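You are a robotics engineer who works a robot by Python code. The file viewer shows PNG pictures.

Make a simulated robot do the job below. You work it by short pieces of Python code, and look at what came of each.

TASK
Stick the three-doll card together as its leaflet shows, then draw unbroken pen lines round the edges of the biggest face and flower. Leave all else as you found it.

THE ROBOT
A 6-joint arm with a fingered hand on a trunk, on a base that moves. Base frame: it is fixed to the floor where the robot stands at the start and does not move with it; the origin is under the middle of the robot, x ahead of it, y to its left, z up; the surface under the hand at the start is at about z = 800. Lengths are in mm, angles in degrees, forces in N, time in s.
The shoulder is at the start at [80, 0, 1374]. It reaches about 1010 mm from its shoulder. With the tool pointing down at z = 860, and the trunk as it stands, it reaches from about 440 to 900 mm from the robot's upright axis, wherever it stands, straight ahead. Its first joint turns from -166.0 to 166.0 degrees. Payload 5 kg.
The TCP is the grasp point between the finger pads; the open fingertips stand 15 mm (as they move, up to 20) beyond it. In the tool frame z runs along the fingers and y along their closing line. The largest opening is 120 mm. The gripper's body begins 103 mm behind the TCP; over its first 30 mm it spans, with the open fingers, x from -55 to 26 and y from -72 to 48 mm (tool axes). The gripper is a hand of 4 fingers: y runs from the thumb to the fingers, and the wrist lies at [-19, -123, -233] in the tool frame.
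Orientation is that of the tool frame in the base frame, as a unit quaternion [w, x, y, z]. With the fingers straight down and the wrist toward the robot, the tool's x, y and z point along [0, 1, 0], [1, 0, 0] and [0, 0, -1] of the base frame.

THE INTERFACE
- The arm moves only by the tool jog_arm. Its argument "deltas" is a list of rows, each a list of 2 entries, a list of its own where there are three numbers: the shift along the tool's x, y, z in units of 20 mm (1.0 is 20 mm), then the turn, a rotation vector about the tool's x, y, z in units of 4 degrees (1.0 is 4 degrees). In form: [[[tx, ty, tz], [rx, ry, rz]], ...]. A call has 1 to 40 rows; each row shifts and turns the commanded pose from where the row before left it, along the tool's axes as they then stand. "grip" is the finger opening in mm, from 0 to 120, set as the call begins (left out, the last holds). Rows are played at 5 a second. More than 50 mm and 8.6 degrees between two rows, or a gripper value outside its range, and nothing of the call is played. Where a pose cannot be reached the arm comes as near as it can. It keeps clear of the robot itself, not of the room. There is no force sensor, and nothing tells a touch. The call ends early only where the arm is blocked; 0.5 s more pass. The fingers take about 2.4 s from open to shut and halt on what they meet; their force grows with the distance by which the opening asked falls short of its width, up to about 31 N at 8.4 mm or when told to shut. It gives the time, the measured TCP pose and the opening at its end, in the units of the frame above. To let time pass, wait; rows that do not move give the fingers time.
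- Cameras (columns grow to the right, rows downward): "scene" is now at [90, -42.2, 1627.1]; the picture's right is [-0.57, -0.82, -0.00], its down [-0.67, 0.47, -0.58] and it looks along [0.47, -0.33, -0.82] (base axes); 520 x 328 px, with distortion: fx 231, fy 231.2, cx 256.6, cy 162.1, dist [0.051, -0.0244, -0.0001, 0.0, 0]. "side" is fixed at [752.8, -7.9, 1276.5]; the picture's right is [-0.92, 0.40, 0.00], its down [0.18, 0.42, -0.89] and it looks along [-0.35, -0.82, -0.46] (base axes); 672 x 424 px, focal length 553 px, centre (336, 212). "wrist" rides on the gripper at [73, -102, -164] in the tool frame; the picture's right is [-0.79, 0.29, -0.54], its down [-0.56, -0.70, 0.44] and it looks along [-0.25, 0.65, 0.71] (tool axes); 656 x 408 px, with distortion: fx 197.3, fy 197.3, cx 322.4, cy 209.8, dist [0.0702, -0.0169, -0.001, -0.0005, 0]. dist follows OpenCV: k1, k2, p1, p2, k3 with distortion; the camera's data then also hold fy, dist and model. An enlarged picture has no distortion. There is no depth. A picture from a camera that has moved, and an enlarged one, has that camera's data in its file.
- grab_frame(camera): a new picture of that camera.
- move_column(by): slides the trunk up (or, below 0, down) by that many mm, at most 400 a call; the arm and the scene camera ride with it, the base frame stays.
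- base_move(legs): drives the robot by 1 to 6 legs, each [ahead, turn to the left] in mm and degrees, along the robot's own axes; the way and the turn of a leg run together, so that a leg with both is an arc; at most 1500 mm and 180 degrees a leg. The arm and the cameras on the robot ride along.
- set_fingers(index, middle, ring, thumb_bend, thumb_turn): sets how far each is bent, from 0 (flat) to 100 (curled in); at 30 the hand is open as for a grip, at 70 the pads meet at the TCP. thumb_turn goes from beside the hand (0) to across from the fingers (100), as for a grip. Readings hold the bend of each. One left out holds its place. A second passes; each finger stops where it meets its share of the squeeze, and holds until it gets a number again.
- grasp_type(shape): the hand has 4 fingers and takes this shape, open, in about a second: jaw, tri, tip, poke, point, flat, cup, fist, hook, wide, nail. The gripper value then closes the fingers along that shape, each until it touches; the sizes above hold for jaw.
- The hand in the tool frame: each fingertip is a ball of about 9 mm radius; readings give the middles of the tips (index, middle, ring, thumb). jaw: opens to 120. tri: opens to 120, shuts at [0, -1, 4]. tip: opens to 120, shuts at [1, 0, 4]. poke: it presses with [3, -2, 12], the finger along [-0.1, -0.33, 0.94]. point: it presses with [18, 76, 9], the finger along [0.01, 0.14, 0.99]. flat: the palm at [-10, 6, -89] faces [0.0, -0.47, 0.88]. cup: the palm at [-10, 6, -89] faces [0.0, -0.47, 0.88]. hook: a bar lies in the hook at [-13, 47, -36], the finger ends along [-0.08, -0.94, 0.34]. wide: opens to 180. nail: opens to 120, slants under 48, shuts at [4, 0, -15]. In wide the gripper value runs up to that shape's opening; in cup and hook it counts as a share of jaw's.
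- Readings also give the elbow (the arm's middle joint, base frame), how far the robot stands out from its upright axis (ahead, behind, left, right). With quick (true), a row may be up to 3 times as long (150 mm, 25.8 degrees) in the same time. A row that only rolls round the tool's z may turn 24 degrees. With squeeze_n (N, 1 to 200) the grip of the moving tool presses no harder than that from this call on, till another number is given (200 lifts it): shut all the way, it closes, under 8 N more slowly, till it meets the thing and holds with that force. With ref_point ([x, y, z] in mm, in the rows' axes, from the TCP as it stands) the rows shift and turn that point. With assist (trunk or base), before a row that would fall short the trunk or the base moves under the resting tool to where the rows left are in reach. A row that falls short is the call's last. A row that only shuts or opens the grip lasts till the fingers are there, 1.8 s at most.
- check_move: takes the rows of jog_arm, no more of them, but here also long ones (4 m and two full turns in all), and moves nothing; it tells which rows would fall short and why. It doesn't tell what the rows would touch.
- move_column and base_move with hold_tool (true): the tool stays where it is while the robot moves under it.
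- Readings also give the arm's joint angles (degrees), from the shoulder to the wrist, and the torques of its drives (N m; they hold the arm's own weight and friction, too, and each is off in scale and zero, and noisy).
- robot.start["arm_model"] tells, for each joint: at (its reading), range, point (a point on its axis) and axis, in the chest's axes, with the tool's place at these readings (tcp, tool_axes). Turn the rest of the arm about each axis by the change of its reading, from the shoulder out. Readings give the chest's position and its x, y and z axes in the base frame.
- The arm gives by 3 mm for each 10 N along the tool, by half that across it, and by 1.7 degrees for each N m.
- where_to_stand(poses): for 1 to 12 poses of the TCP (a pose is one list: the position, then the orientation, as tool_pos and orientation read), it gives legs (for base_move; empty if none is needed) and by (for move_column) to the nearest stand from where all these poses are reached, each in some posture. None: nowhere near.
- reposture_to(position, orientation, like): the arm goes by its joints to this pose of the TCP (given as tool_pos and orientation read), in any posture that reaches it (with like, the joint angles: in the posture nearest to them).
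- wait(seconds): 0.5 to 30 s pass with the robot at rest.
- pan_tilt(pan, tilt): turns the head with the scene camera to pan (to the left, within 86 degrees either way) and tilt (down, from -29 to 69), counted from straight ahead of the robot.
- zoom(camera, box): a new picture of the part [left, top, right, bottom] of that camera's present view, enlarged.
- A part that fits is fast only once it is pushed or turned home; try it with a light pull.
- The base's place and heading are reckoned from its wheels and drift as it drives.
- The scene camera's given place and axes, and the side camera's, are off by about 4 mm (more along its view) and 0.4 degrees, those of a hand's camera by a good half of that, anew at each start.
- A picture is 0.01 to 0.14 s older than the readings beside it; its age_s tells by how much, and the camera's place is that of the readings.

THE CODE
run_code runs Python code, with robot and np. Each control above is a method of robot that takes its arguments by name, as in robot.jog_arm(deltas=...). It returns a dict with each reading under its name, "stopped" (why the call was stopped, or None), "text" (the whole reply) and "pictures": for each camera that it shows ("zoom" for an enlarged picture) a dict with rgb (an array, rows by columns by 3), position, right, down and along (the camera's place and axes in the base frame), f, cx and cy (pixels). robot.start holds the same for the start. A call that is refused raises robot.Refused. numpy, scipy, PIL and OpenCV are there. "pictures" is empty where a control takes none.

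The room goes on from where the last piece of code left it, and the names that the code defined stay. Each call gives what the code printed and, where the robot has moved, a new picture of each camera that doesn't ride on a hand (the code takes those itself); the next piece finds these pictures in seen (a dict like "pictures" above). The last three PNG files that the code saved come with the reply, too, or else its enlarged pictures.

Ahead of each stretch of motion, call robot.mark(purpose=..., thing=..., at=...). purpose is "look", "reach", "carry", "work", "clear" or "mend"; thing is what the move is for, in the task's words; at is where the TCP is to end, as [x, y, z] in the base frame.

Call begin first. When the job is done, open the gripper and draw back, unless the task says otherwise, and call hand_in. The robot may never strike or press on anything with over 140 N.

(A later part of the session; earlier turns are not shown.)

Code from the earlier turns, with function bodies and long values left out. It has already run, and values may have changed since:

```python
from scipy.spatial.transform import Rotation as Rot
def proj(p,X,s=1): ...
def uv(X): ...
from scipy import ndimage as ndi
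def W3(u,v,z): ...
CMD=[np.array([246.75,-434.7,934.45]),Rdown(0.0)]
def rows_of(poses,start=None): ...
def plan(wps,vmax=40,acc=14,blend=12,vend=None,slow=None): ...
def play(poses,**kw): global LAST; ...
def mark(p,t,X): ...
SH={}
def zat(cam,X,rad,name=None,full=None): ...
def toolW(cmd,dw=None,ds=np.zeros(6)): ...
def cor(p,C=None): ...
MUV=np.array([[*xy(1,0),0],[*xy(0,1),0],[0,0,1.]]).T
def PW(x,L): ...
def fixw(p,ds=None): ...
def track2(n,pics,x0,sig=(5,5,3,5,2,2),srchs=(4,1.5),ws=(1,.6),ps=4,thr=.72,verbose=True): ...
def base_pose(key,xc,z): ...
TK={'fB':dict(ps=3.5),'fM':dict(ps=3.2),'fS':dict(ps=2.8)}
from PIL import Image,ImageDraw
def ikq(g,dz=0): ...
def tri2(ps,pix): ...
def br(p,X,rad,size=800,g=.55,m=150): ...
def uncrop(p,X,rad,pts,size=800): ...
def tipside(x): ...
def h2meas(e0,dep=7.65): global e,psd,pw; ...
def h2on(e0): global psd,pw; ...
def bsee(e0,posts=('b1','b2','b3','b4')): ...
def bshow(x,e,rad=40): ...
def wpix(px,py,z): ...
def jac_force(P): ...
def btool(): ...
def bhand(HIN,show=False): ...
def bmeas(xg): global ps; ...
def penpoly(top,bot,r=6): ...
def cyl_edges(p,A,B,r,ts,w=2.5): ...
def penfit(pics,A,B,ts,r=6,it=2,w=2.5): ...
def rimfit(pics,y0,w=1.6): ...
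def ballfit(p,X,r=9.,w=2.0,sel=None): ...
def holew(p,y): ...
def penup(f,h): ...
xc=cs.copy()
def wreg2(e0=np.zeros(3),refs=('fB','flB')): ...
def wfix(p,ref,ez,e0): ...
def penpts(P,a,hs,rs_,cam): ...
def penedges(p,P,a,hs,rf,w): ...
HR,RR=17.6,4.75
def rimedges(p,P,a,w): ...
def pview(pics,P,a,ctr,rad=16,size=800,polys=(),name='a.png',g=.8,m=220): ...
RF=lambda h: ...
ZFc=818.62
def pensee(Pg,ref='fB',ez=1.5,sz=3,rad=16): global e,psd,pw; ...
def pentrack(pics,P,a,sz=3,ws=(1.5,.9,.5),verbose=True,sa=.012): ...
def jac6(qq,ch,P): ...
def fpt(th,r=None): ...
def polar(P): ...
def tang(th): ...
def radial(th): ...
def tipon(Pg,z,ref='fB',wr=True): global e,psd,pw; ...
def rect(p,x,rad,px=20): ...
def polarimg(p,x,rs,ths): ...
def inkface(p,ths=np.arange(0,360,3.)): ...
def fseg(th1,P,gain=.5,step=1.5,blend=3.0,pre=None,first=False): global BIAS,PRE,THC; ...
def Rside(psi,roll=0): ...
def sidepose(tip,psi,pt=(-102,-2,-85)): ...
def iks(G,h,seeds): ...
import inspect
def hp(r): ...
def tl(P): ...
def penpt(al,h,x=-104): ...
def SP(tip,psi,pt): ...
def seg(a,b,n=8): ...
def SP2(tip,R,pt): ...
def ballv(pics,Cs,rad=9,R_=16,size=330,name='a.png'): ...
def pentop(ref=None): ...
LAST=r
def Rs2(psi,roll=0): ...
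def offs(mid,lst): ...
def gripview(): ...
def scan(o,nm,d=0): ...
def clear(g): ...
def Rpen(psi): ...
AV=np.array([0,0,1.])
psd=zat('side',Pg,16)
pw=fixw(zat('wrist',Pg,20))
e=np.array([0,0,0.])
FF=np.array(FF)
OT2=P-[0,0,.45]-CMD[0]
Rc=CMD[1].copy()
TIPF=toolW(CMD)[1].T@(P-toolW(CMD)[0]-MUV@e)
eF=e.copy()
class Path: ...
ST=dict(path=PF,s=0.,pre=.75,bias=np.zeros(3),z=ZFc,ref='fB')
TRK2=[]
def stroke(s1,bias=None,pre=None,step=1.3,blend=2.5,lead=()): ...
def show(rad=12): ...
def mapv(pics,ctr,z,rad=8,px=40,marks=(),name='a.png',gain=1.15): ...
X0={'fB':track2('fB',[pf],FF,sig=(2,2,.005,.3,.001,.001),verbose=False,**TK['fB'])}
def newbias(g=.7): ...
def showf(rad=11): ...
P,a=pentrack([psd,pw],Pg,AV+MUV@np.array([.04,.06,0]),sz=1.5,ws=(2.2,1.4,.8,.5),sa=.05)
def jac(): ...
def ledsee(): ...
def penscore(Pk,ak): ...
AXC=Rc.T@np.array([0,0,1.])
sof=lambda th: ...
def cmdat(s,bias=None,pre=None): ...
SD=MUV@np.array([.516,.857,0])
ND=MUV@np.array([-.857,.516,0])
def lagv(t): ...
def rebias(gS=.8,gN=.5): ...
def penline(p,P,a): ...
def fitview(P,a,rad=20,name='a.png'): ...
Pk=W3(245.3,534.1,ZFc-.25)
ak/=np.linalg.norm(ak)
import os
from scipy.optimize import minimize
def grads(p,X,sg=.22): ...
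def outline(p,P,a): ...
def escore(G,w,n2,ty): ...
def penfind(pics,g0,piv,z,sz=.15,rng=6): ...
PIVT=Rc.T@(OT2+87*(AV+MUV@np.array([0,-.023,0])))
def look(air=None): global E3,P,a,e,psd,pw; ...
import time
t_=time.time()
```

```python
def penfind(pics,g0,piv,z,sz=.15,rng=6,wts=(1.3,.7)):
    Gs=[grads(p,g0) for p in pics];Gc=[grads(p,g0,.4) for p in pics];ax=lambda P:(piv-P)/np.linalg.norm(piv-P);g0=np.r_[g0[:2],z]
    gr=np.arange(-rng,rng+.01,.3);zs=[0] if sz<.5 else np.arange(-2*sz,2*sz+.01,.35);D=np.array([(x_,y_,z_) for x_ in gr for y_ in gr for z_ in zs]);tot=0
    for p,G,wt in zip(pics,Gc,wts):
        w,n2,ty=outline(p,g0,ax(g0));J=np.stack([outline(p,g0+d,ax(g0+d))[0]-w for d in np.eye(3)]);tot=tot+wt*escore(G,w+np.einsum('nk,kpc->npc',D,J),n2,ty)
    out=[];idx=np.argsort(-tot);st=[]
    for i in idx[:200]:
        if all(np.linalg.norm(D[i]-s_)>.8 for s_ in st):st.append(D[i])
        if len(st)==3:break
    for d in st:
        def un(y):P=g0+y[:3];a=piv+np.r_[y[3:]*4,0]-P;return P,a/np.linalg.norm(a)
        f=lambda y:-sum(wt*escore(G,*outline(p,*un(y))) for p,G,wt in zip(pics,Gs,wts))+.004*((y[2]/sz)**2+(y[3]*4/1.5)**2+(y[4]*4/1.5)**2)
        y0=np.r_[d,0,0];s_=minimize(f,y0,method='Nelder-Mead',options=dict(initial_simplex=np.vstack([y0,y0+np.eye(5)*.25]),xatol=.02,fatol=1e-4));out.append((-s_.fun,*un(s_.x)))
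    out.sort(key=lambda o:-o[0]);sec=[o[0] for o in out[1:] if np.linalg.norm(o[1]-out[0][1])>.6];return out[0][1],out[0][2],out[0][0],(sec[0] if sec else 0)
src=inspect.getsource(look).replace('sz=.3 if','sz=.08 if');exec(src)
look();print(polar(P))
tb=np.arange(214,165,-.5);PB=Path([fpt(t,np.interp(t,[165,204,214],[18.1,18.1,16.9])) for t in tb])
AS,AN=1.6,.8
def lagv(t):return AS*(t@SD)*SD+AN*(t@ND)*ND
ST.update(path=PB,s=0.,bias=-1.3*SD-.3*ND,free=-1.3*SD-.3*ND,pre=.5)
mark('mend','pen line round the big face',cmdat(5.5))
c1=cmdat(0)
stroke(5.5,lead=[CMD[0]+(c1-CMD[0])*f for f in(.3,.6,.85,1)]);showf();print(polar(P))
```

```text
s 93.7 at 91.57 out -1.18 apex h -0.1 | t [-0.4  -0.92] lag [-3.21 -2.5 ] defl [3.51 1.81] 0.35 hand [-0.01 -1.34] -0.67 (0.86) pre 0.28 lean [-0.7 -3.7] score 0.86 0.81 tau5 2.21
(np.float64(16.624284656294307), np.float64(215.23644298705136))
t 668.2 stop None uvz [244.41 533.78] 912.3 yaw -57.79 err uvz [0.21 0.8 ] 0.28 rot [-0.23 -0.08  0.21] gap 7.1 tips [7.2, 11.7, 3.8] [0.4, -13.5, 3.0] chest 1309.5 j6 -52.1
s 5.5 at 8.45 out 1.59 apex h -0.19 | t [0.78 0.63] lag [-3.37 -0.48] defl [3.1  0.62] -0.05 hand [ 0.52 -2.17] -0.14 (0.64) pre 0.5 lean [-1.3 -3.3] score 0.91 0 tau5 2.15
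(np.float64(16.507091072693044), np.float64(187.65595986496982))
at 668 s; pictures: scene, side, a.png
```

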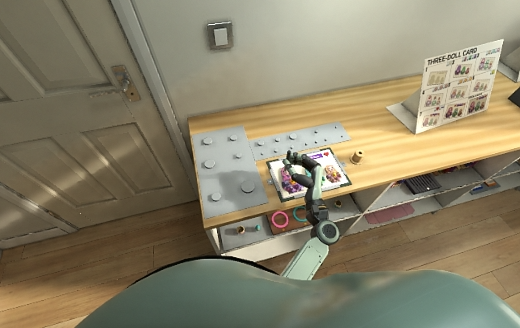

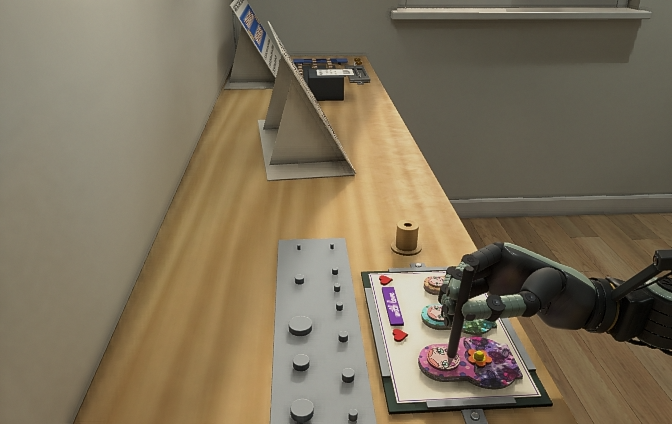

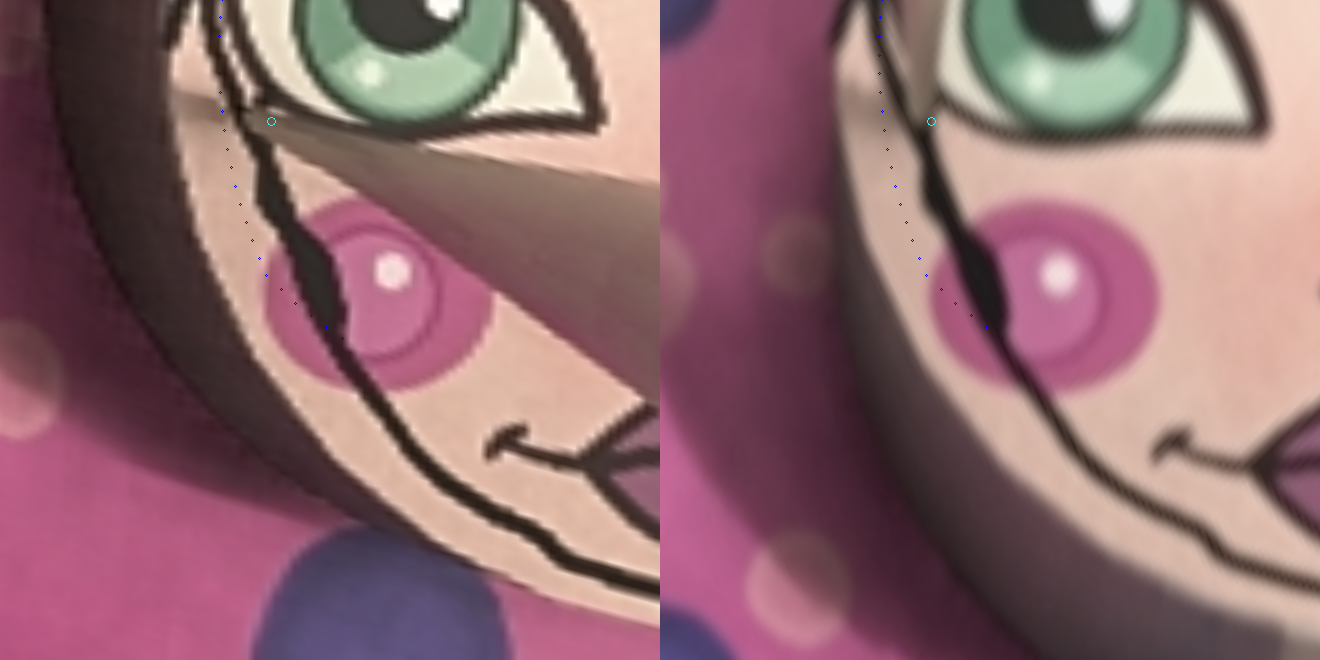

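```python
tb=np.arange(188,240,.5);PB=Path([fpt(t,np.interp(t,[188,191,212,230],[16.6,18.0,18.1,17.7])) for t in tb])
AS,AN=.3,.5
ST.update(path=PB,s=0.,bias=-3.35*SD-.75*ND,free=-3.35*SD-.75*ND,pre=.45)
mark('mend','pen line round the big face',cmdat(6.))
stroke(6.,pre=.4,blend=1.5,step=1.1);showf();print(polar(P))
```

```text
t 669.7 stop None uvz [245.59 527.09] 911.1 yaw -57.8 err uvz [ 0.93 -0.04] -1.02 rot [-0.21 -0.25  0.22] gap 7.0 tips [7.2, 11.7, 3.8] [0.4, -13.5, 3.0] chest 1309.5 j6 -53.0
s 6.0 at 3.65 out -1.05 apex h -0.18 | t [-0.68 -0.74] lag [-5.76 -2.27] defl [5.54 2.54] 0.14 hand [ 0.49 -2.3 ] -0.43 (0.9) pre 0.4 lean [-1.2 -5.2] score 0.89 0 tau5 2.09
(np.float64(16.978033125912905), np.float64(197.41438382909948))
at 670 s; pictures: scene, side, a.png
```

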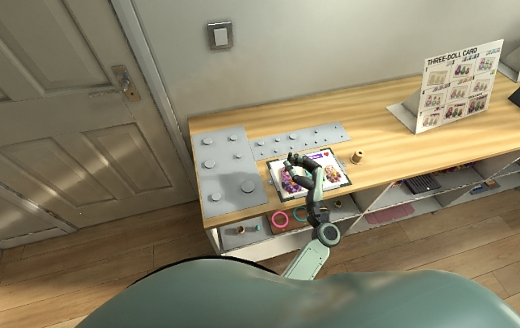

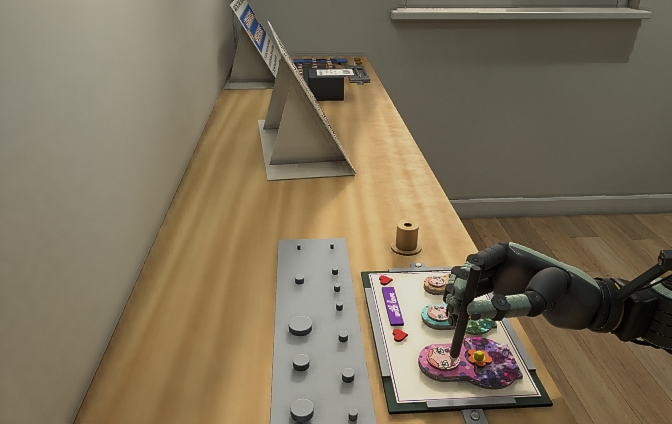

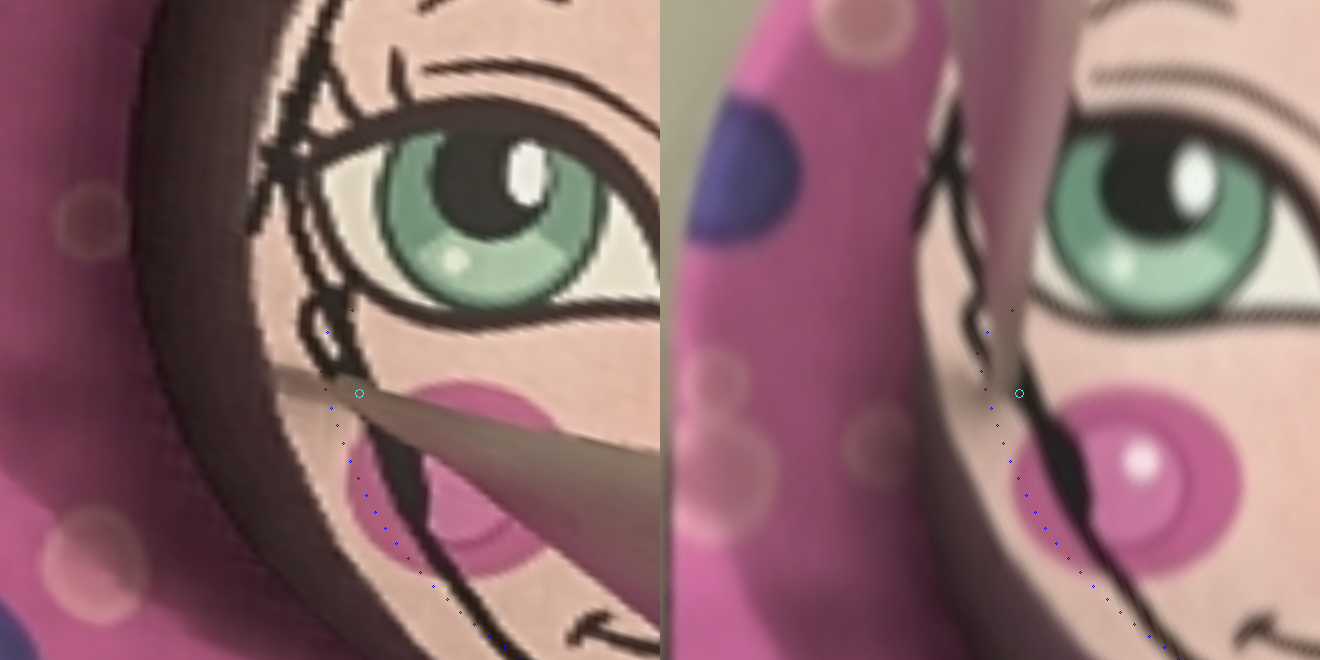

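```python
exec(inspect.getsource(outline).replace('.17+(k-.008)*hc','k*hc').replace('np.arange(1.2,15.5,.6)','np.arange(2.4,15.5,.6)').replace('17.5 if side else 17.8','17.9 if side else 18.3'))
look();k=TRK2[-1];print(polar(P));fitview(P,a,name='b.png');os.remove('t.png')
AS,AN=0,0;ST.update(s=k['at'],bias=k['lg']*[1,1,0]+.2*SD,free=k['lg']*[1,1,0])
mark('mend','pen line round the big face',cmdat(12.5))
stroke(12.5,pre=.3,blend=2,step=1.2);showf();print(polar(P))
```

```text
s 6.0 at 3.75 out -1.02 apex h -0.34 | t [-0.67 -0.74] lag [-5.69 -2.25] defl [5.47 2.51] -0.02 hand [ 0.49 -2.3 ] -0.43 (0.9) pre 0.4 lean [-1.5 -5. ] score 0.9 0.9 tau5 2.09
(np.float64(17.015232174078683), np.float64(197.62314874882836))
t 671.6 stop None uvz [249.23 520.32] 910.6 yaw -57.88 err uvz [0.75 0.54] -1.62 rot [-0.13 -0.24  0.14] gap 7.0 tips [7.2, 11.7, 3.8] [0.4, -13.5, 3.0] chest 1309.5 j6 -54.4
s 12.5 at 12.8 out 0.5 apex h -0.28 | t [-0.15 -0.99] lag [-4.96 -2.05] defl [5.18 2.35] -0.1 hand [ 0.06 -2.35] -0.39 (0.85) pre 0.3 lean [-0.9 -4.7] score 0.85 0.83 tau5 2.13
(np.float64(18.278531670124856), np.float64(226.42821396222595))
at 672 s; pictures: scene, side, b.png, a.png
```

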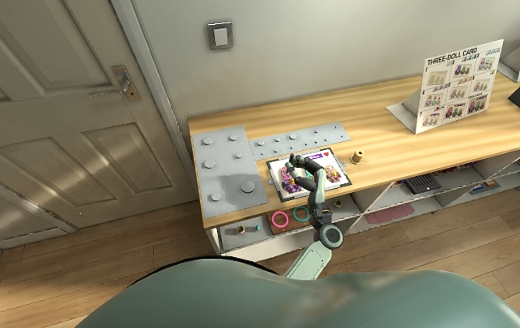

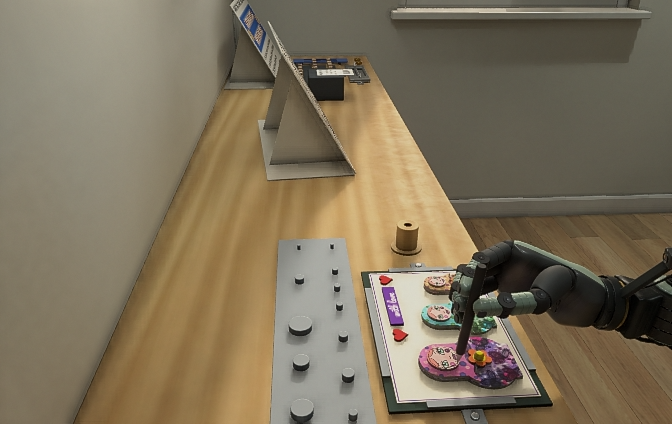

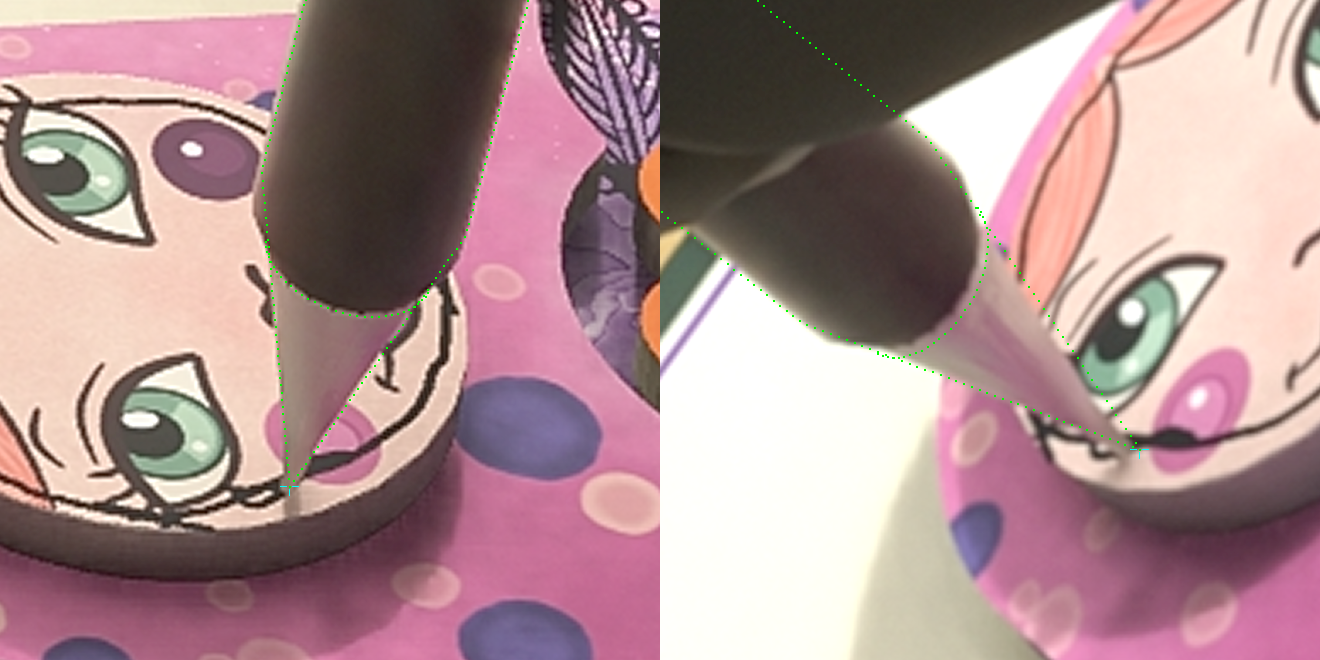

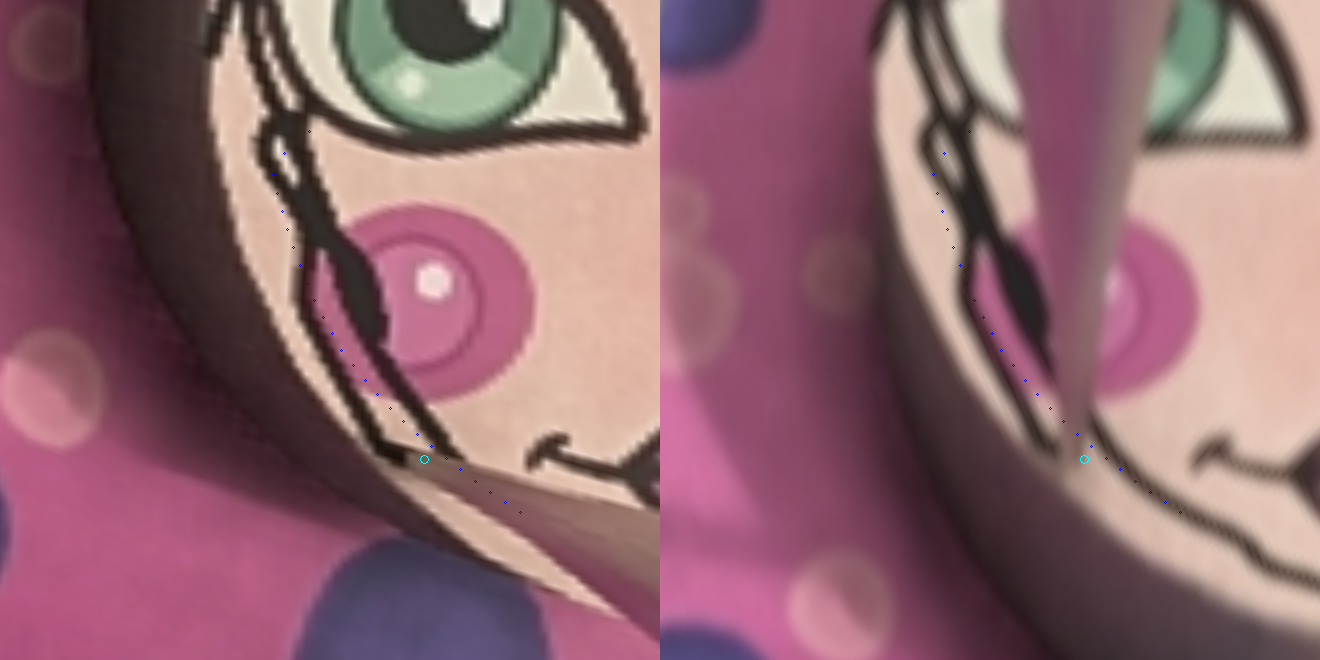

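```python
exec(inspect.getsource(outline).replace('17.9 if side else 18.3','18.1 if side else 18.3')) if False else None
def outline(p,P,a):
    c=cor(p);side=p['cam']=='side';v=P-c['position'];vn=v/np.linalg.norm(v);sb=np.linalg.norm(np.cross(vn,a));k=sb*np.tan(np.arcsin(.2554/sb));nr=np.cross(a,vn)/sb
    hc=np.arange(2.4,15.5,.6);hb=np.arange(23,40,1.2) if side else np.arange(21.5,27,.8);f=-vn+a*(vn@a);f/=np.linalg.norm(f);g_=np.cross(a,f);th=np.radians(np.arange(-60,61,8))
    Q=[];N=[];ty=[]
    for sg in(-1,1):
        Q+=[P+np.outer(hc,a)+sg*np.outer(k*hc-(0 if side else .15),nr),P+np.outer(hb,a)+sg*5.88*nr];N+=[np.tile(sg*nr-k*a/sb**2,(len(hc),1)),np.tile(sg*nr,(len(hb),1))];ty+=[0]*len(hc)+[1]*len(hb)
    rr=np.outer(np.cos(th),f)+np.outer(np.sin(th),g_);Q.append(P+a*(17.9 if side else 18.3)+RR*rr);N.append(rr*.5-a);ty+=[2]*len(th)
    Q=np.vstack(Q);N=np.vstack(N);w=proj(c,Q);n2=proj(c,Q+.1*N)-w;return w,n2/np.linalg.norm(n2,axis=1)[:,None],np.array(ty)
for z_,sz_ in((-.25,.08),(0,.08),(.15,.08),(0,1.)):
    Pk,ak,s1,s2=penfind([psd,pw],P,CMD[0]+CMD[1]@PIVT,ZFc+z_,sz=sz_,rng=2);print(z_,sz_,uv(Pk-P).round(2),(Pk[2]-ZFc).round(2),round(s1,3))
c=CMD[0].copy();d=MUV@np.array([2.9,.3,0])
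mark('work','pen line round the big face',c+d)
pts=[c+d*f for f in(.35,.7,1)]+[c+d+SD*.5+[0,0,.6],c+d+SD*1+[0,0,2],c+d+SD*1+[0,0,4],c+d+SD*1+[0,0,5]]
play([(p,Rc) for p in pts]);hp(LAST)
ST['s']=14.5;look(air=4.6);print(polar(P))
mapv([psd,pw],FF[:2],ZFc,rad=22,px=15)
```

```text
-0.25 0.08 [-0.53  0.56] -0.35 0.854
0 0.08 [-0.4   0.17] -0.07 0.842
0.15 0.08 [-0.42  0.16] 0.15 0.833
0 1.0 [-0.39  0.53] -0.47 0.872
t 673.3 stop None uvz [252.03 521.72] 916.6 yaw -57.88 err uvz [0.12 0.79] -0.62 rot [-0.13 -0.24  0.14] gap 6.8 tips [7.2, 11.7, 3.8] [-0.3, -13.8, 2.3] chest 1309.5 j6 -54.3
t 673.3 [69.0, 70.0, 71.0, 67.0, 100.0]
  i [7.2, 11.7, 3.8] height 79.2 along 48.7
  m [-14.9, 9.8, 5.3] height 81.4 along 47.8
  r [-35.3, 7.5, -0.7] height 77.2 along 42.9
  th [-0.3, -13.8, 2.3] height 89.9 along 25.5
s 14.5 at 14.85 out -1.64 apex h 4.11 | t [-0.1  -0.99] lag [-4.07 -2.08] defl [4.66 2.03] -0.13 hand [-0.31 -1.97] -0.96 (0.48) pre -4.7 lean [-1.2 -4.3] score 0.89 0 tau5 2.53
(np.float64(16.057938191395273), np.float64(232.99316796280615))
at 673 s; pictures: scene, side, a.png
```

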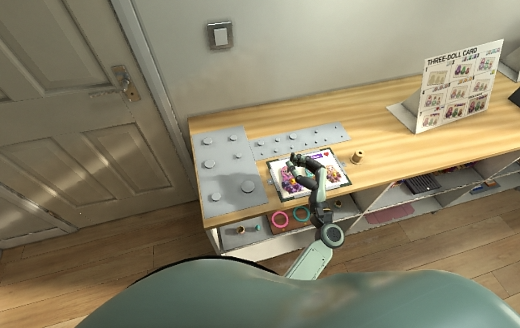

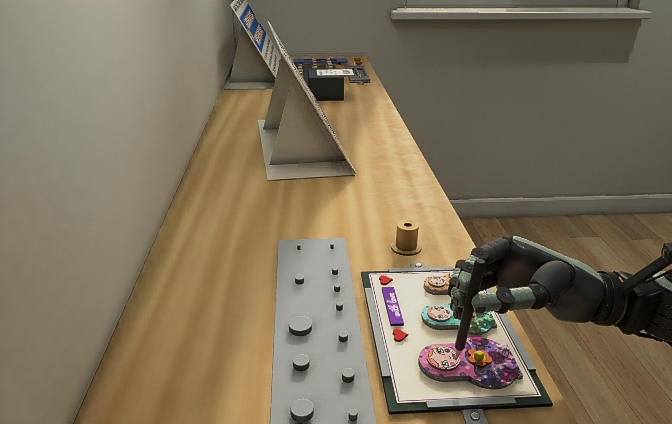

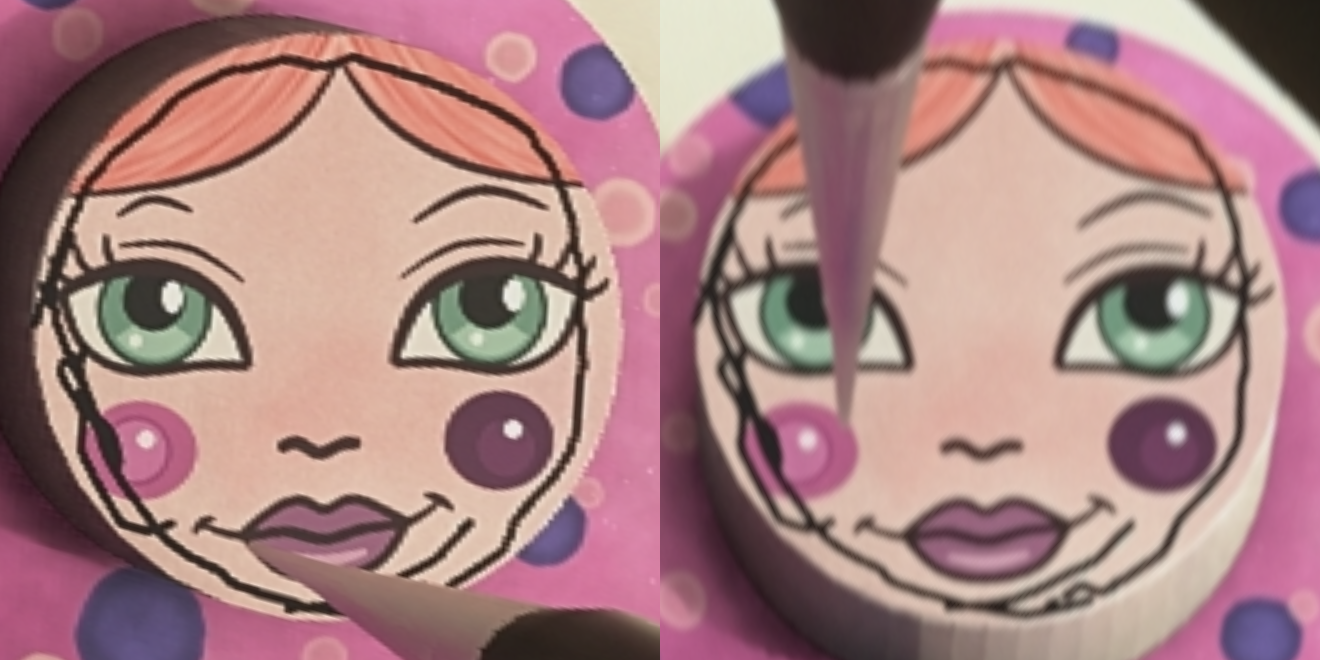

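```python
ZFl=814.62;x0=base_pose('flB',xc,ZFl);Xf=PW(x0,(0,0))
pfl=zat('side',Xf,20);pwl=fixw(zat('wrist',Xf,24),np.r_[MUV@e,0,0,0])
print(TK.get('flB'),x0)
xs_=track2('flB',[pfl],x0,sig=(2,2,.005,1,.001,.001),**TK.get('flB',{}));xw_=track2('flB',[pwl],x0,sig=(2,2,.005,1,.001,.001),**TK.get('flB',{}))
OUT=PW(xs_,SH['flB']);O2=uv(OUT)
import cv2
px=25;g=np.arange(-20,20,1/px);mask=np.zeros((len(g),len(g)),np.uint8);cv2.fillPoly(mask,[np.round((O2-xs_[:2]+20)*px*16).astype(np.int32)],1,shift=4)
DT=(ndi.distance_transform_edt(mask)-ndi.distance_transform_edt(1-mask))/px
def depth(P):q=(uv(np.atleast_2d(P))-xs_[:2]+20)*px;return ndi.map_coordinates(DT,[q[:,1],q[:,0]],order=1)
def offpath(d):
    c=max(cv2.findContours((DT>d).astype(np.uint8),cv2.RETR_EXTERNAL,cv2.CHAIN_APPROX_NONE)[0],key=len)[:,0]/px-20;c=ndi.gaussian_filter1d(c,10,axis=0,mode='wrap')[::4]
    if np.sum(c[:,0]*np.roll(c[:,1],-1)-c[:,1]*np.roll(c[:,0],-1))<0:c=c[::-1]
    return c+xs_[:2]
C1=offpath(1.7);GEM=xs_[:2]+[-.6,.45]
print('len',np.linalg.norm(np.diff(C1,axis=0),axis=1).sum(),'min gem dist',np.linalg.norm(C1-GEM,axis=1).min())
th_=np.radians(np.arange(0,360,6));GC=W3(GEM[0]+6*np.cos(th_),GEM[1]+6*np.sin(th_),ZFl)
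mapv([pfl,pwl],xs_[:2],ZFl,rad=18,px=18,marks=[(OUT,'lime',1),(W3(C1[::3,0],C1[::3,1],ZFl),'blue',1),(GC,'cyan',1)])
Image.fromarray(np.hstack([br(pfl,Xf+[0,0,3],16,660,m=220,g=.8),br(pwl,Xf+[0,0,3],16,660,m=250,g=.9)])).save('b.png')
```

```text
{'srchs': (), 'ws': (1.2, 0.8, 0.5)} [260.8  498.47 814.62  -0.04   0.     0.  ]
flB pose [260.74 498.7  814.62  -0.02  -0.    -0.  ] n [] [206] med res 0.06
flB pose [260.62 498.73 814.62  -0.48   0.     0.  ] n [] [210] med res 0.04
len 89.44154958135624 min gem dist 7.970667685449945
at 673 s; pictures: a.png, b.png
```

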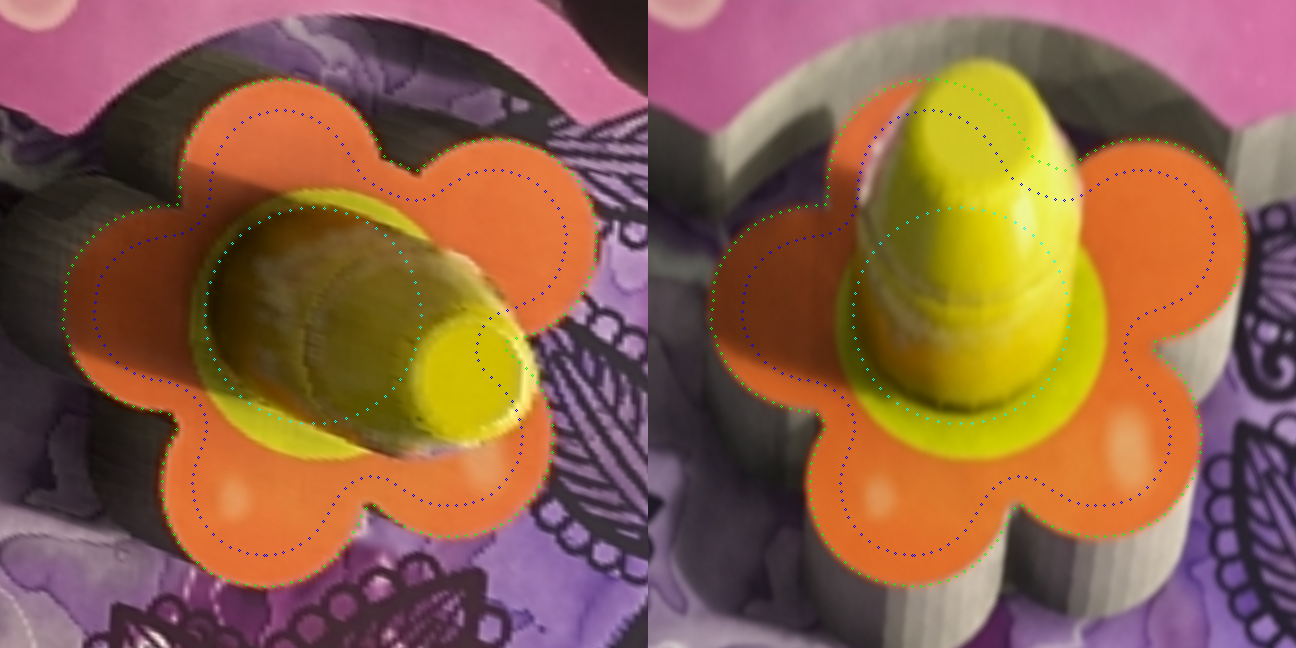

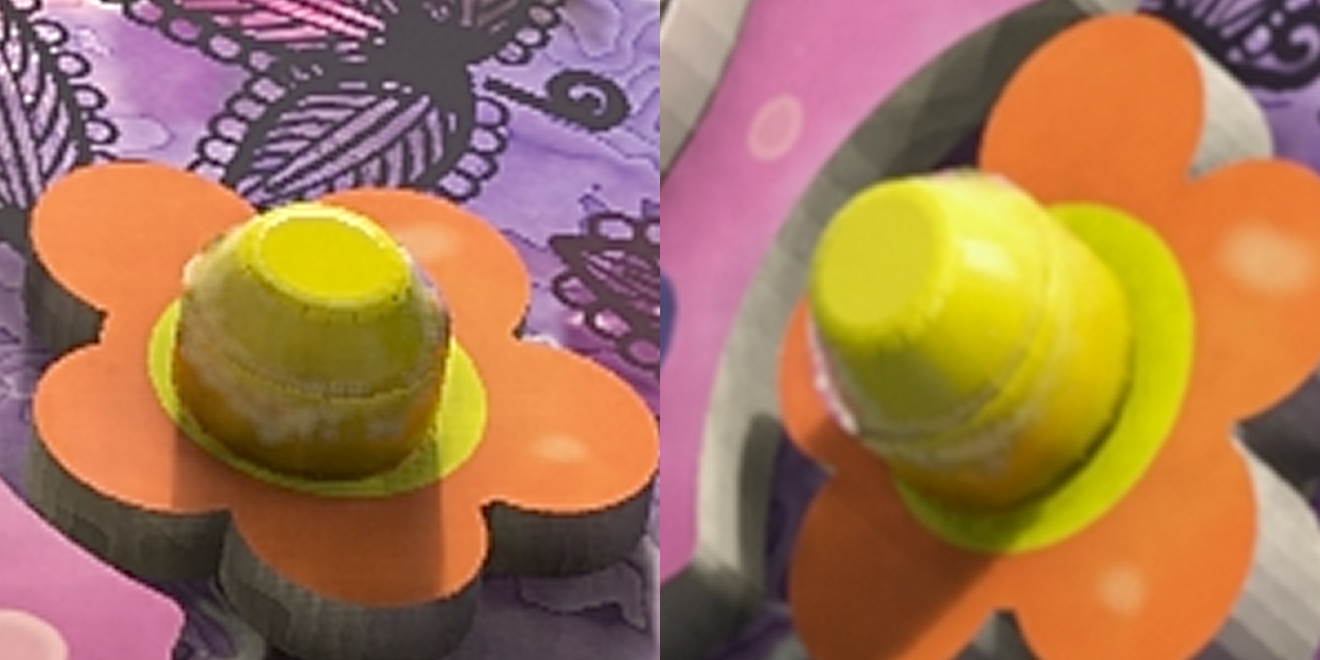

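```python
X0['flB']=xs_.copy()
def mkpath(dp=1.65,rmin=8.25):
    C=offpath(dp);v=C-GEM;r_=np.linalg.norm(v,axis=1);r2=np.logaddexp(r_*3,(rmin-.12)*3)/3;C=GEM+v*(r2/r_)[:,None];C=ndi.gaussian_filter1d(C,2,axis=0,mode='wrap')
    an_=np.degrees(np.arctan2(*(C-xs_[:2]).T[::-1]));i0=np.abs(an_+112).argmin();C=np.roll(C,-i0,0);C=np.vstack([C,C[:70]]);return Path(W3(C[:,0],C[:,1],ZFl))
PFl=mkpath();rg=np.linalg.norm(uv(PFl.Q)-GEM,axis=1);dp=depth(PFl.Q)
from scipy.signal import argrelextrema
print('len',PFl.s[-71]);print('notches',[(round(PFl.s[i],1),round(rg[i],2),round(dp[i],2)) for i in argrelextrema(rg,np.less,order=12)[0]]);print('tips',[(round(PFl.s[i],1),round(rg[i],1)) for i in argrelextrema(rg,np.greater,order=12)[0]])
tipC=Rc.T@(P-CMD[0]);aw=AV+MUV@np.radians([-2.4,2.2,0]);aw/=np.linalg.norm(aw);Q=Rot.from_rotvec(np.cross(a,aw)).as_matrix();Rc2=Q@Rc
L0=PFl.at(0);Ga=(W3(246.5,507,828)-Rc2@tipC,Rot.from_rotvec(np.cross(a,aw)*.6).as_matrix()@Rc);Ga=(W3(246.5,507,828)-Ga[1]@tipC,Ga[1]);Gb=(L0+[0,0,9]+MUV@np.array([-4,0,0])-Rc2@tipC,Rc2);Gc=(L0+[0,0,3.5]-Rc2@tipC,Rc2)
pl=plan([Ga,Gb,Gc],vmax=14,acc=6,blend=6,slow=(3,2.5))
for g_ in pl:tp=g_[0]+g_[1]@tipC;print(uv(tp).round(1),tp[2].round(1),np.linalg.norm(uv(tp)-GEM).round(1))
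print(ikq(Gc),robot.check_move(deltas=rows_of(pl))['text'][:60],[(toolW(Gc)[0]+Gc[1]@np.array(p))[2].round() for p in [[-60,-62,-155],[-60,-20,-110],[-48,60,-40]]])
```

```text
len 88.72410217021198
notches [(np.float64(9.1), np.float64(9.5), np.float64(1.62)), (np.float64(26.5), np.float64(9.32), np.float64(1.6)), (np.float64(47.6), np.float64(8.31), np.float64(1.36)), (np.float64(63.2), np.float64(8.43), np.float64(1.4)), (np.float64(79.8), np.float64(8.33), np.float64(1.34)), (np.float64(98.0), np.float64(9.5), np.float64(1.62))]
tips [(np.float64(0.5), np.float64(13.7)), (np.float64(17.8), np.float64(14.1)), (np.float64(36.0), np.float64(14.9)), (np.float64(55.8), np.float64(11.6)), (np.float64(71.8), np.float64(12.2)), (np.float64(89.4), np.float64(13.7))]
[249.4 527.5] 823.4 30.4
[248.2 519.1] 825.2 23.3
[247.4 505.2] 827.0 14.1
[250.2 492.4] 824.8 12.0
[253.  486.5] 821.6 14.5
[254.6 486.2] 819.5 14.1
[255.6 486.2] 818.1 13.7
(array([ 83.,  -6.,   0., 102.,  87., -60.,  -2.]), np.float64(0.0)) every row is in reach
fingertips at the last pose, as now be [np.float64(858.0), np.float64(859.0), np.float64(875.0)]
at 673 s; pictures: scene, side
```

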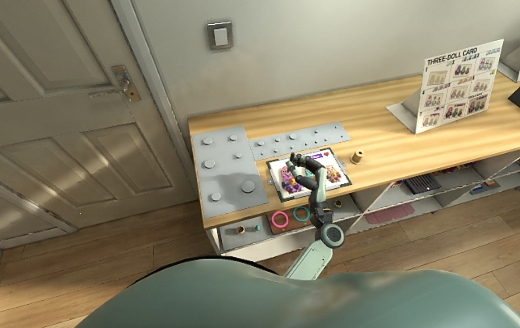

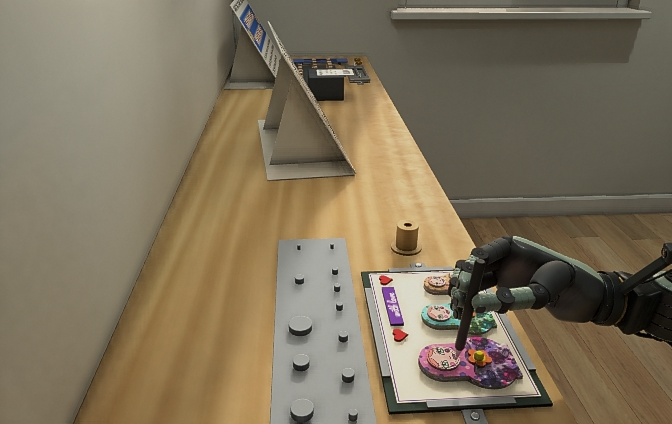

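```python
mark('carry','pen',Gc[0])
a_prev=a.copy();r=play(pl+[pl[-1]]);hp(r)
Rc=Rc2;OT2=Rc@tipC;PIVT=tipC+Rc.T@aw*87
ST.update(path=PFl,s=0.,z=ZFl,ref='flB',free=np.zeros(3),back=0,win=5)
def look(air=None):
    global psd,pw,e,P,a,E3
    pa_=ST['path'];car=CMD[0]+OT2;Pg=car-ST['free'];Pg[2]=ST['z']-.15 if air is None else ST['z']+air
    psd=zat('side',Pg+[0,0,8],16);pw=zat('wrist',Pg+[0,0,3],20)
    x0=X0[ST['ref']];q=fixw(pw);y=x0.copy();y[:2]-=e[:2];dw=MUV.T@(PW(x0,(0,0))-cor(q)['position']);ST['dw']=dw/dw[2]
    for _ in range(2):y=track2(ST['ref'],[q],y,sig=(5,5,.01,.5,.001,.001),verbose=False,srchs=(),ws=(1.6,1.2,.8,.5));y[3]=x0[3]+np.clip(y[3]-x0[3],-.8,.8)
    e=np.r_[x0[:2]-y[:2],0];E3,rs,_=ledsee();fixw(pw,np.r_[MUV@e,0,0,0])
    P,a,sc_,s2=penfind([psd,pw],Pg,CMD[0]+CMD[1]@PIVT,Pg[2],sz=.08 if air is None else 1.,rng=4.5 if air is None else 3)
    s_,nerr=pa_.loc(P,ST['s'],ST['win']);lg=car-P;T=toolW(CMD);df=T[1]@(T[1].T@(P-T[0]-MUV@E3)-TIPF);t=pa_.t(s_);SN=lambda v:np.round([v@SD,v@ND],2)
    print('s',round(ST['s'],1),'at',round(s_,2),'out',round(nerr,2),'depth',depth(P).round(2),'gem',np.linalg.norm(uv(P)-GEM).round(2),'apex h',round(P[2]-ST['z'],2),'| t',SN(t),'lag',SN(lg),'defl',SN(df),round(df[2],2),'hand',SN(MUV@E3),round(E3[2],2),'('+str(round(rs,2))+') pre',round(ST['z']-car[2],2),'lean',np.degrees(uv(a)).round(1),'score',round(sc_,2),round(s2,2),'tau5',LAST['joint torques'][4])
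    TRK2.append(dict(s=ST['s'],at=s_,out=nerr,P=P.copy(),lg=lg,t=t,df=df,e=e-eF,E3=E3.copy(),pre=ST['z']-car[2],cmd=CMD[0].copy(),R=CMD[1].copy(),a=a.copy()));return s_,nerr
def showl():
    fitview(P,a,name='b.png');os.remove('t.png');mapv([psd,pw],xs_[:2],ZFl,rad=17.3,px=19,marks=[(OUT[::2],'lime',.5),(PFl.Q[::4],'blue',.7),(P,'cyan',4)])
look(air=3.5);showl()
```

```text
t 675.0 stop None uvz [257.3  486.69] 911.5 yaw -57.11 err uvz [ 1.6  -0.68] -1.6 rot [-0.42  0.13  0.19] gap 6.8 tips [7.2, 11.7, 3.8] [-0.3, -13.8, 2.3] chest 1309.5 j6 -60.0
t 675.0 [69.0, 70.0, 71.0, 67.0, 100.0]
  i [7.2, 11.7, 3.8] height 79.2 along 48.7
  m [-14.9, 9.8, 5.3] height 81.4 along 47.8
  r [-35.3, 7.5, -0.7] height 77.2 along 42.9
  th [-0.3, -13.8, 2.3] height 89.9 along 25.5
s 0.0 at 0.75 out 0.22 depth [1.48] gem 13.94 apex h 3.95 | t [ 0.29 -0.96] lag [0.05 0.81] defl [4.91 2.15] -0.8 hand [-0.72 -3.18] -0.4 (0.98) pre -3.5 lean [-2.7  2. ] score 0.82 0 tau5 2.8
at 675 s; pictures: scene, side, b.png, a.png
```

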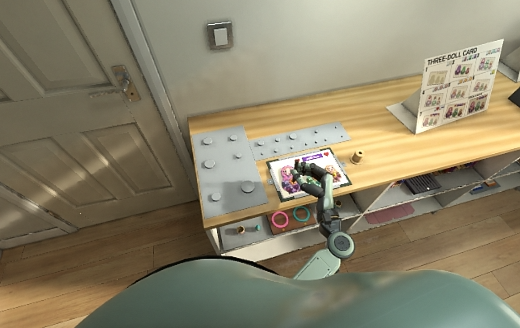

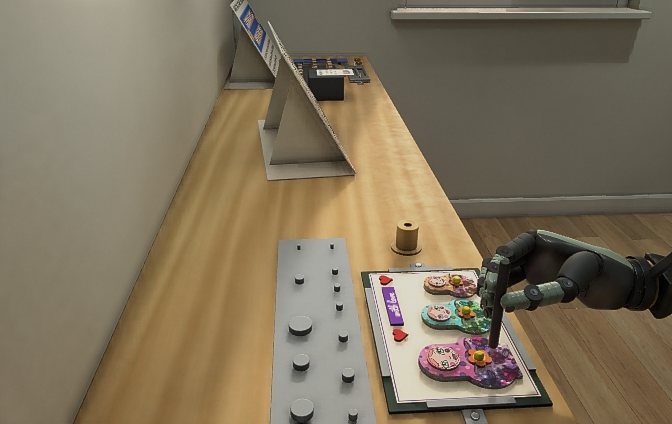

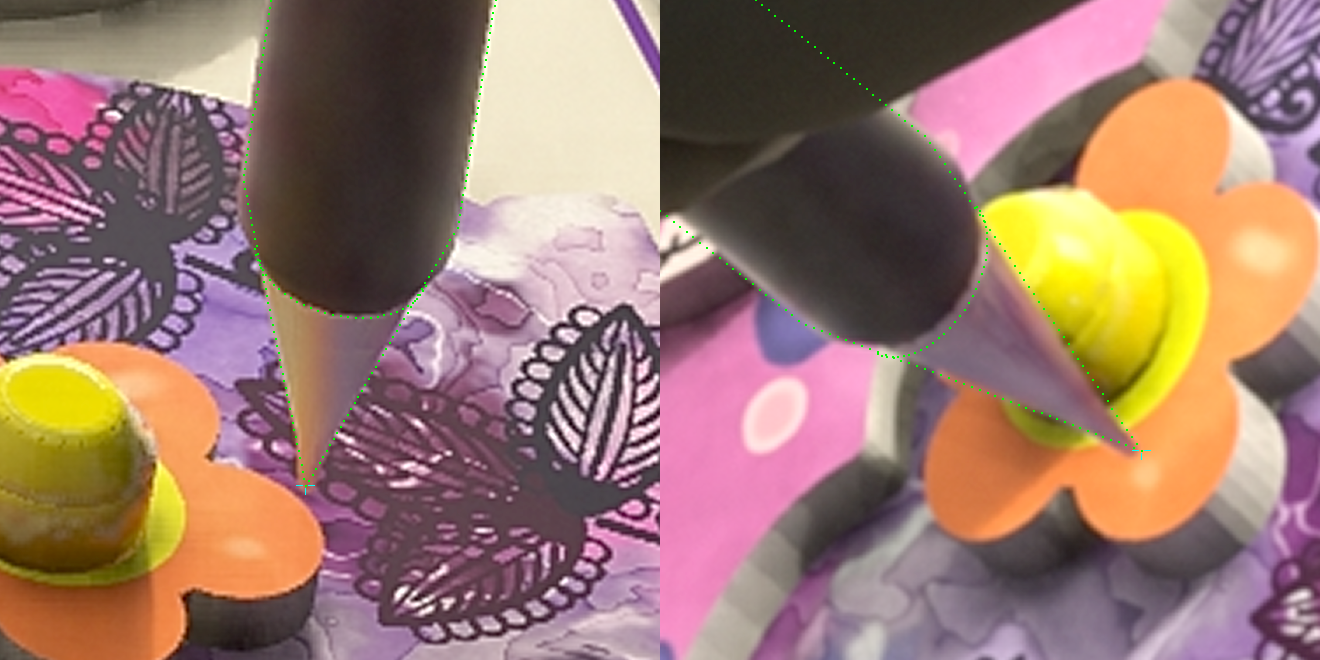

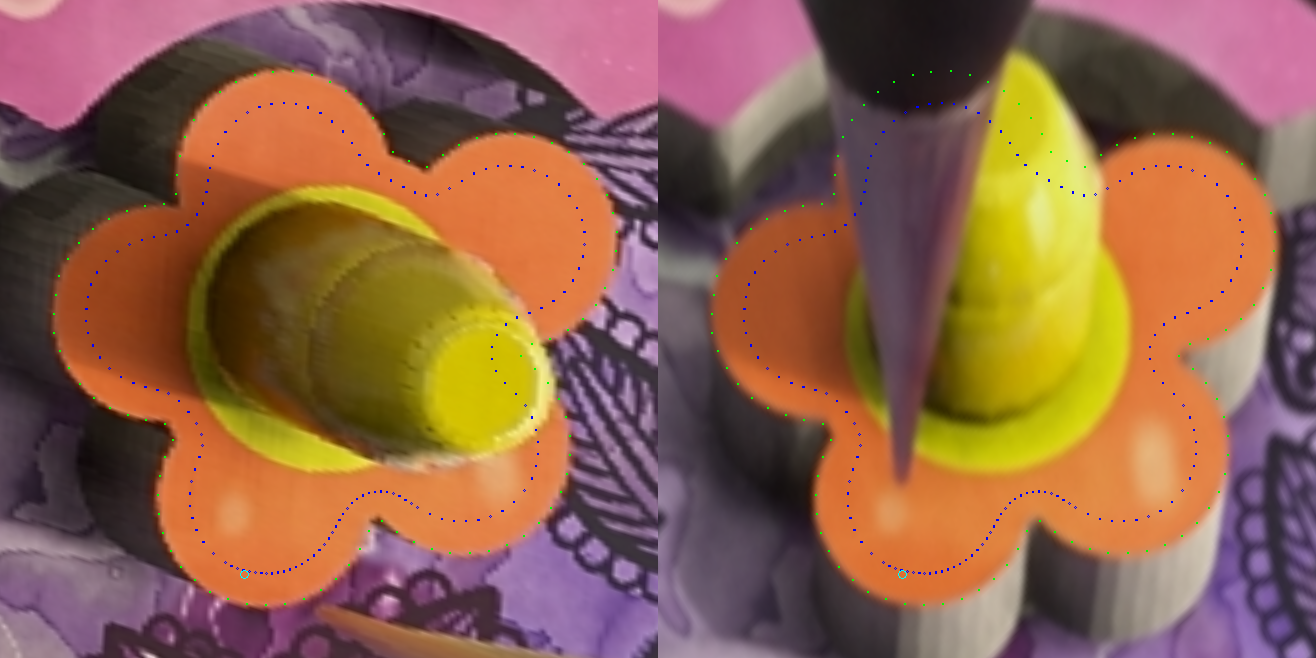

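```python
pview([psd,pw],P,a,P,rad=4,size=660,name='a.png',g=.9,m=250)
```

```text
at 675 s; pictures: a.png
```

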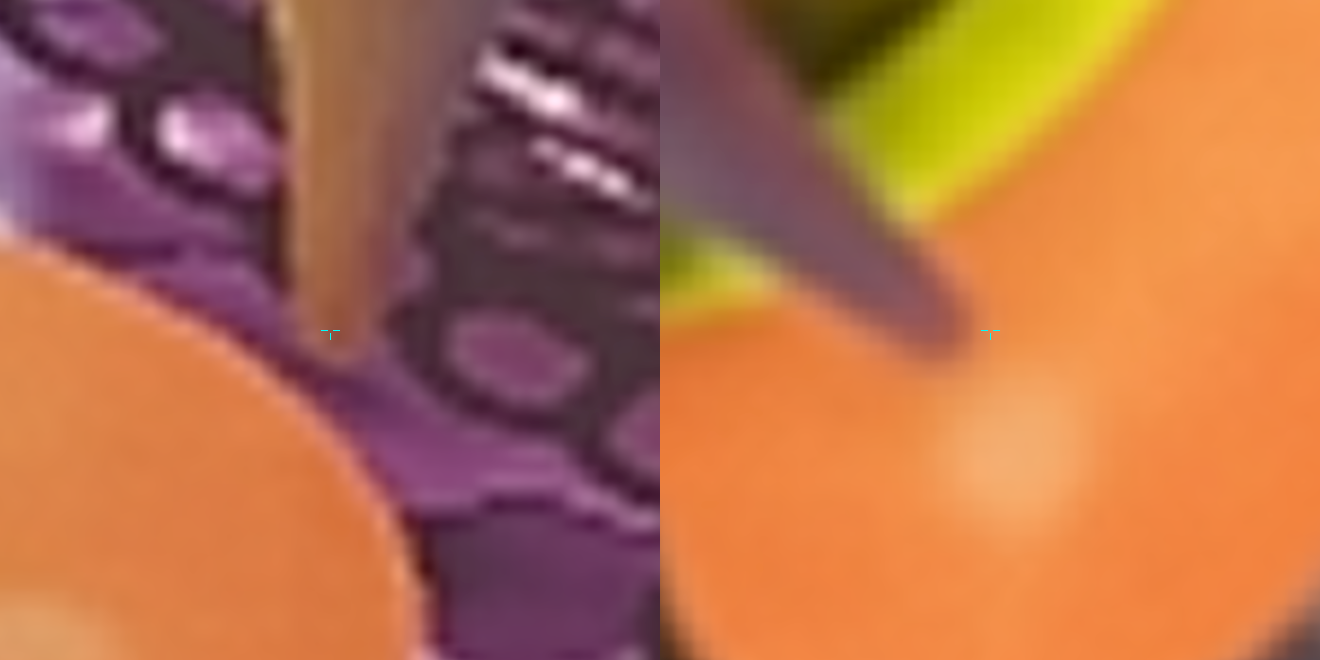

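```python
B,res=tri2([psd,pw],[uncrop(psd,P,4,[(335,330)],660)[0],uncrop(pw,P,4,[(278,328)],660)[0]]);print(uv(B-P),B[2]-ZFl,res)
OT2=B-[0,0,.4]-CMD[0];PIVT=Rc.T@(OT2+a*87);print('contact height now',(CMD[0]+OT2)[2]-ZFl)
```

```text
[-0.37  0.14] 4.335484331831026 [np.float64(0.04), np.float64(0.04)]
contact height now 3.9354843318310486
at 675 s; pictures: none, as the robot has not moved
```

```python
AS,AN=.8,.55
Sv=PFl.Q@SD;stt=np.zeros(len(Sv));x_=1.
for i in range(1,len(Sv)):x_=np.clip(x_+(Sv[i]-Sv[i-1])/.4,-1,1);stt[i]=x_
stt[0]=1;HZ=.2
def cmdat(s,bias=None,pre=None):
    pa_=ST['path'];return pa_.at(s)+lagv(pa_.t(s,.6))+(ST['bias'] if bias is None else bias)-OT2-[0,0,(ST['pre'] if pre is None else pre)+HZ*np.interp(s,PFl.s,stt)]
ST.update(s=.4,bias=.3*ND,pre=.1,free=np.zeros(3))
c0=PFl.at(.4)-OT2
mark('work','pen line round the big flower',cmdat(6.))
stroke(6.,lead=[c0+[0,0,2.2],c0+[0,0,.8],c0+[0,0,.1],c0-[0,0,.3]],step=1.1,blend=1.5)
def showl(rad=8):
    mapv([psd,pw],uv(ST['path'].at(max(0,ST['s']-2.5))),ZFl,rad=rad,px=int(330/rad),marks=[(OUT[::2],'lime',.5),(PFl.Q[::3],'blue',.8),(P,'cyan',4)])
showl()
```

```text
t 677.4 stop None uvz [262.6 489.4] 908.2 yaw -57.03 err uvz [ 1.81 -0.71] -0.67 rot [-0.33  0.14  0.27] gap 6.8 tips [7.2, 11.7, 3.8] [-0.3, -13.8, 2.3] chest 1309.5 j6 -59.9
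s 6.0 at 6.7 out -0.09 depth [1.76] gem 10.75 apex h -0.18 | t [1.   0.02] lag [0.12 0.18] defl [4.94 2.31] -0.7 hand [-0.92 -3.13] -0.36 (0.66) pre 0.3 lean [-2.6  1.8] score 0.85 0 tau5 2.64
at 677 s; pictures: scene, side, a.png
```

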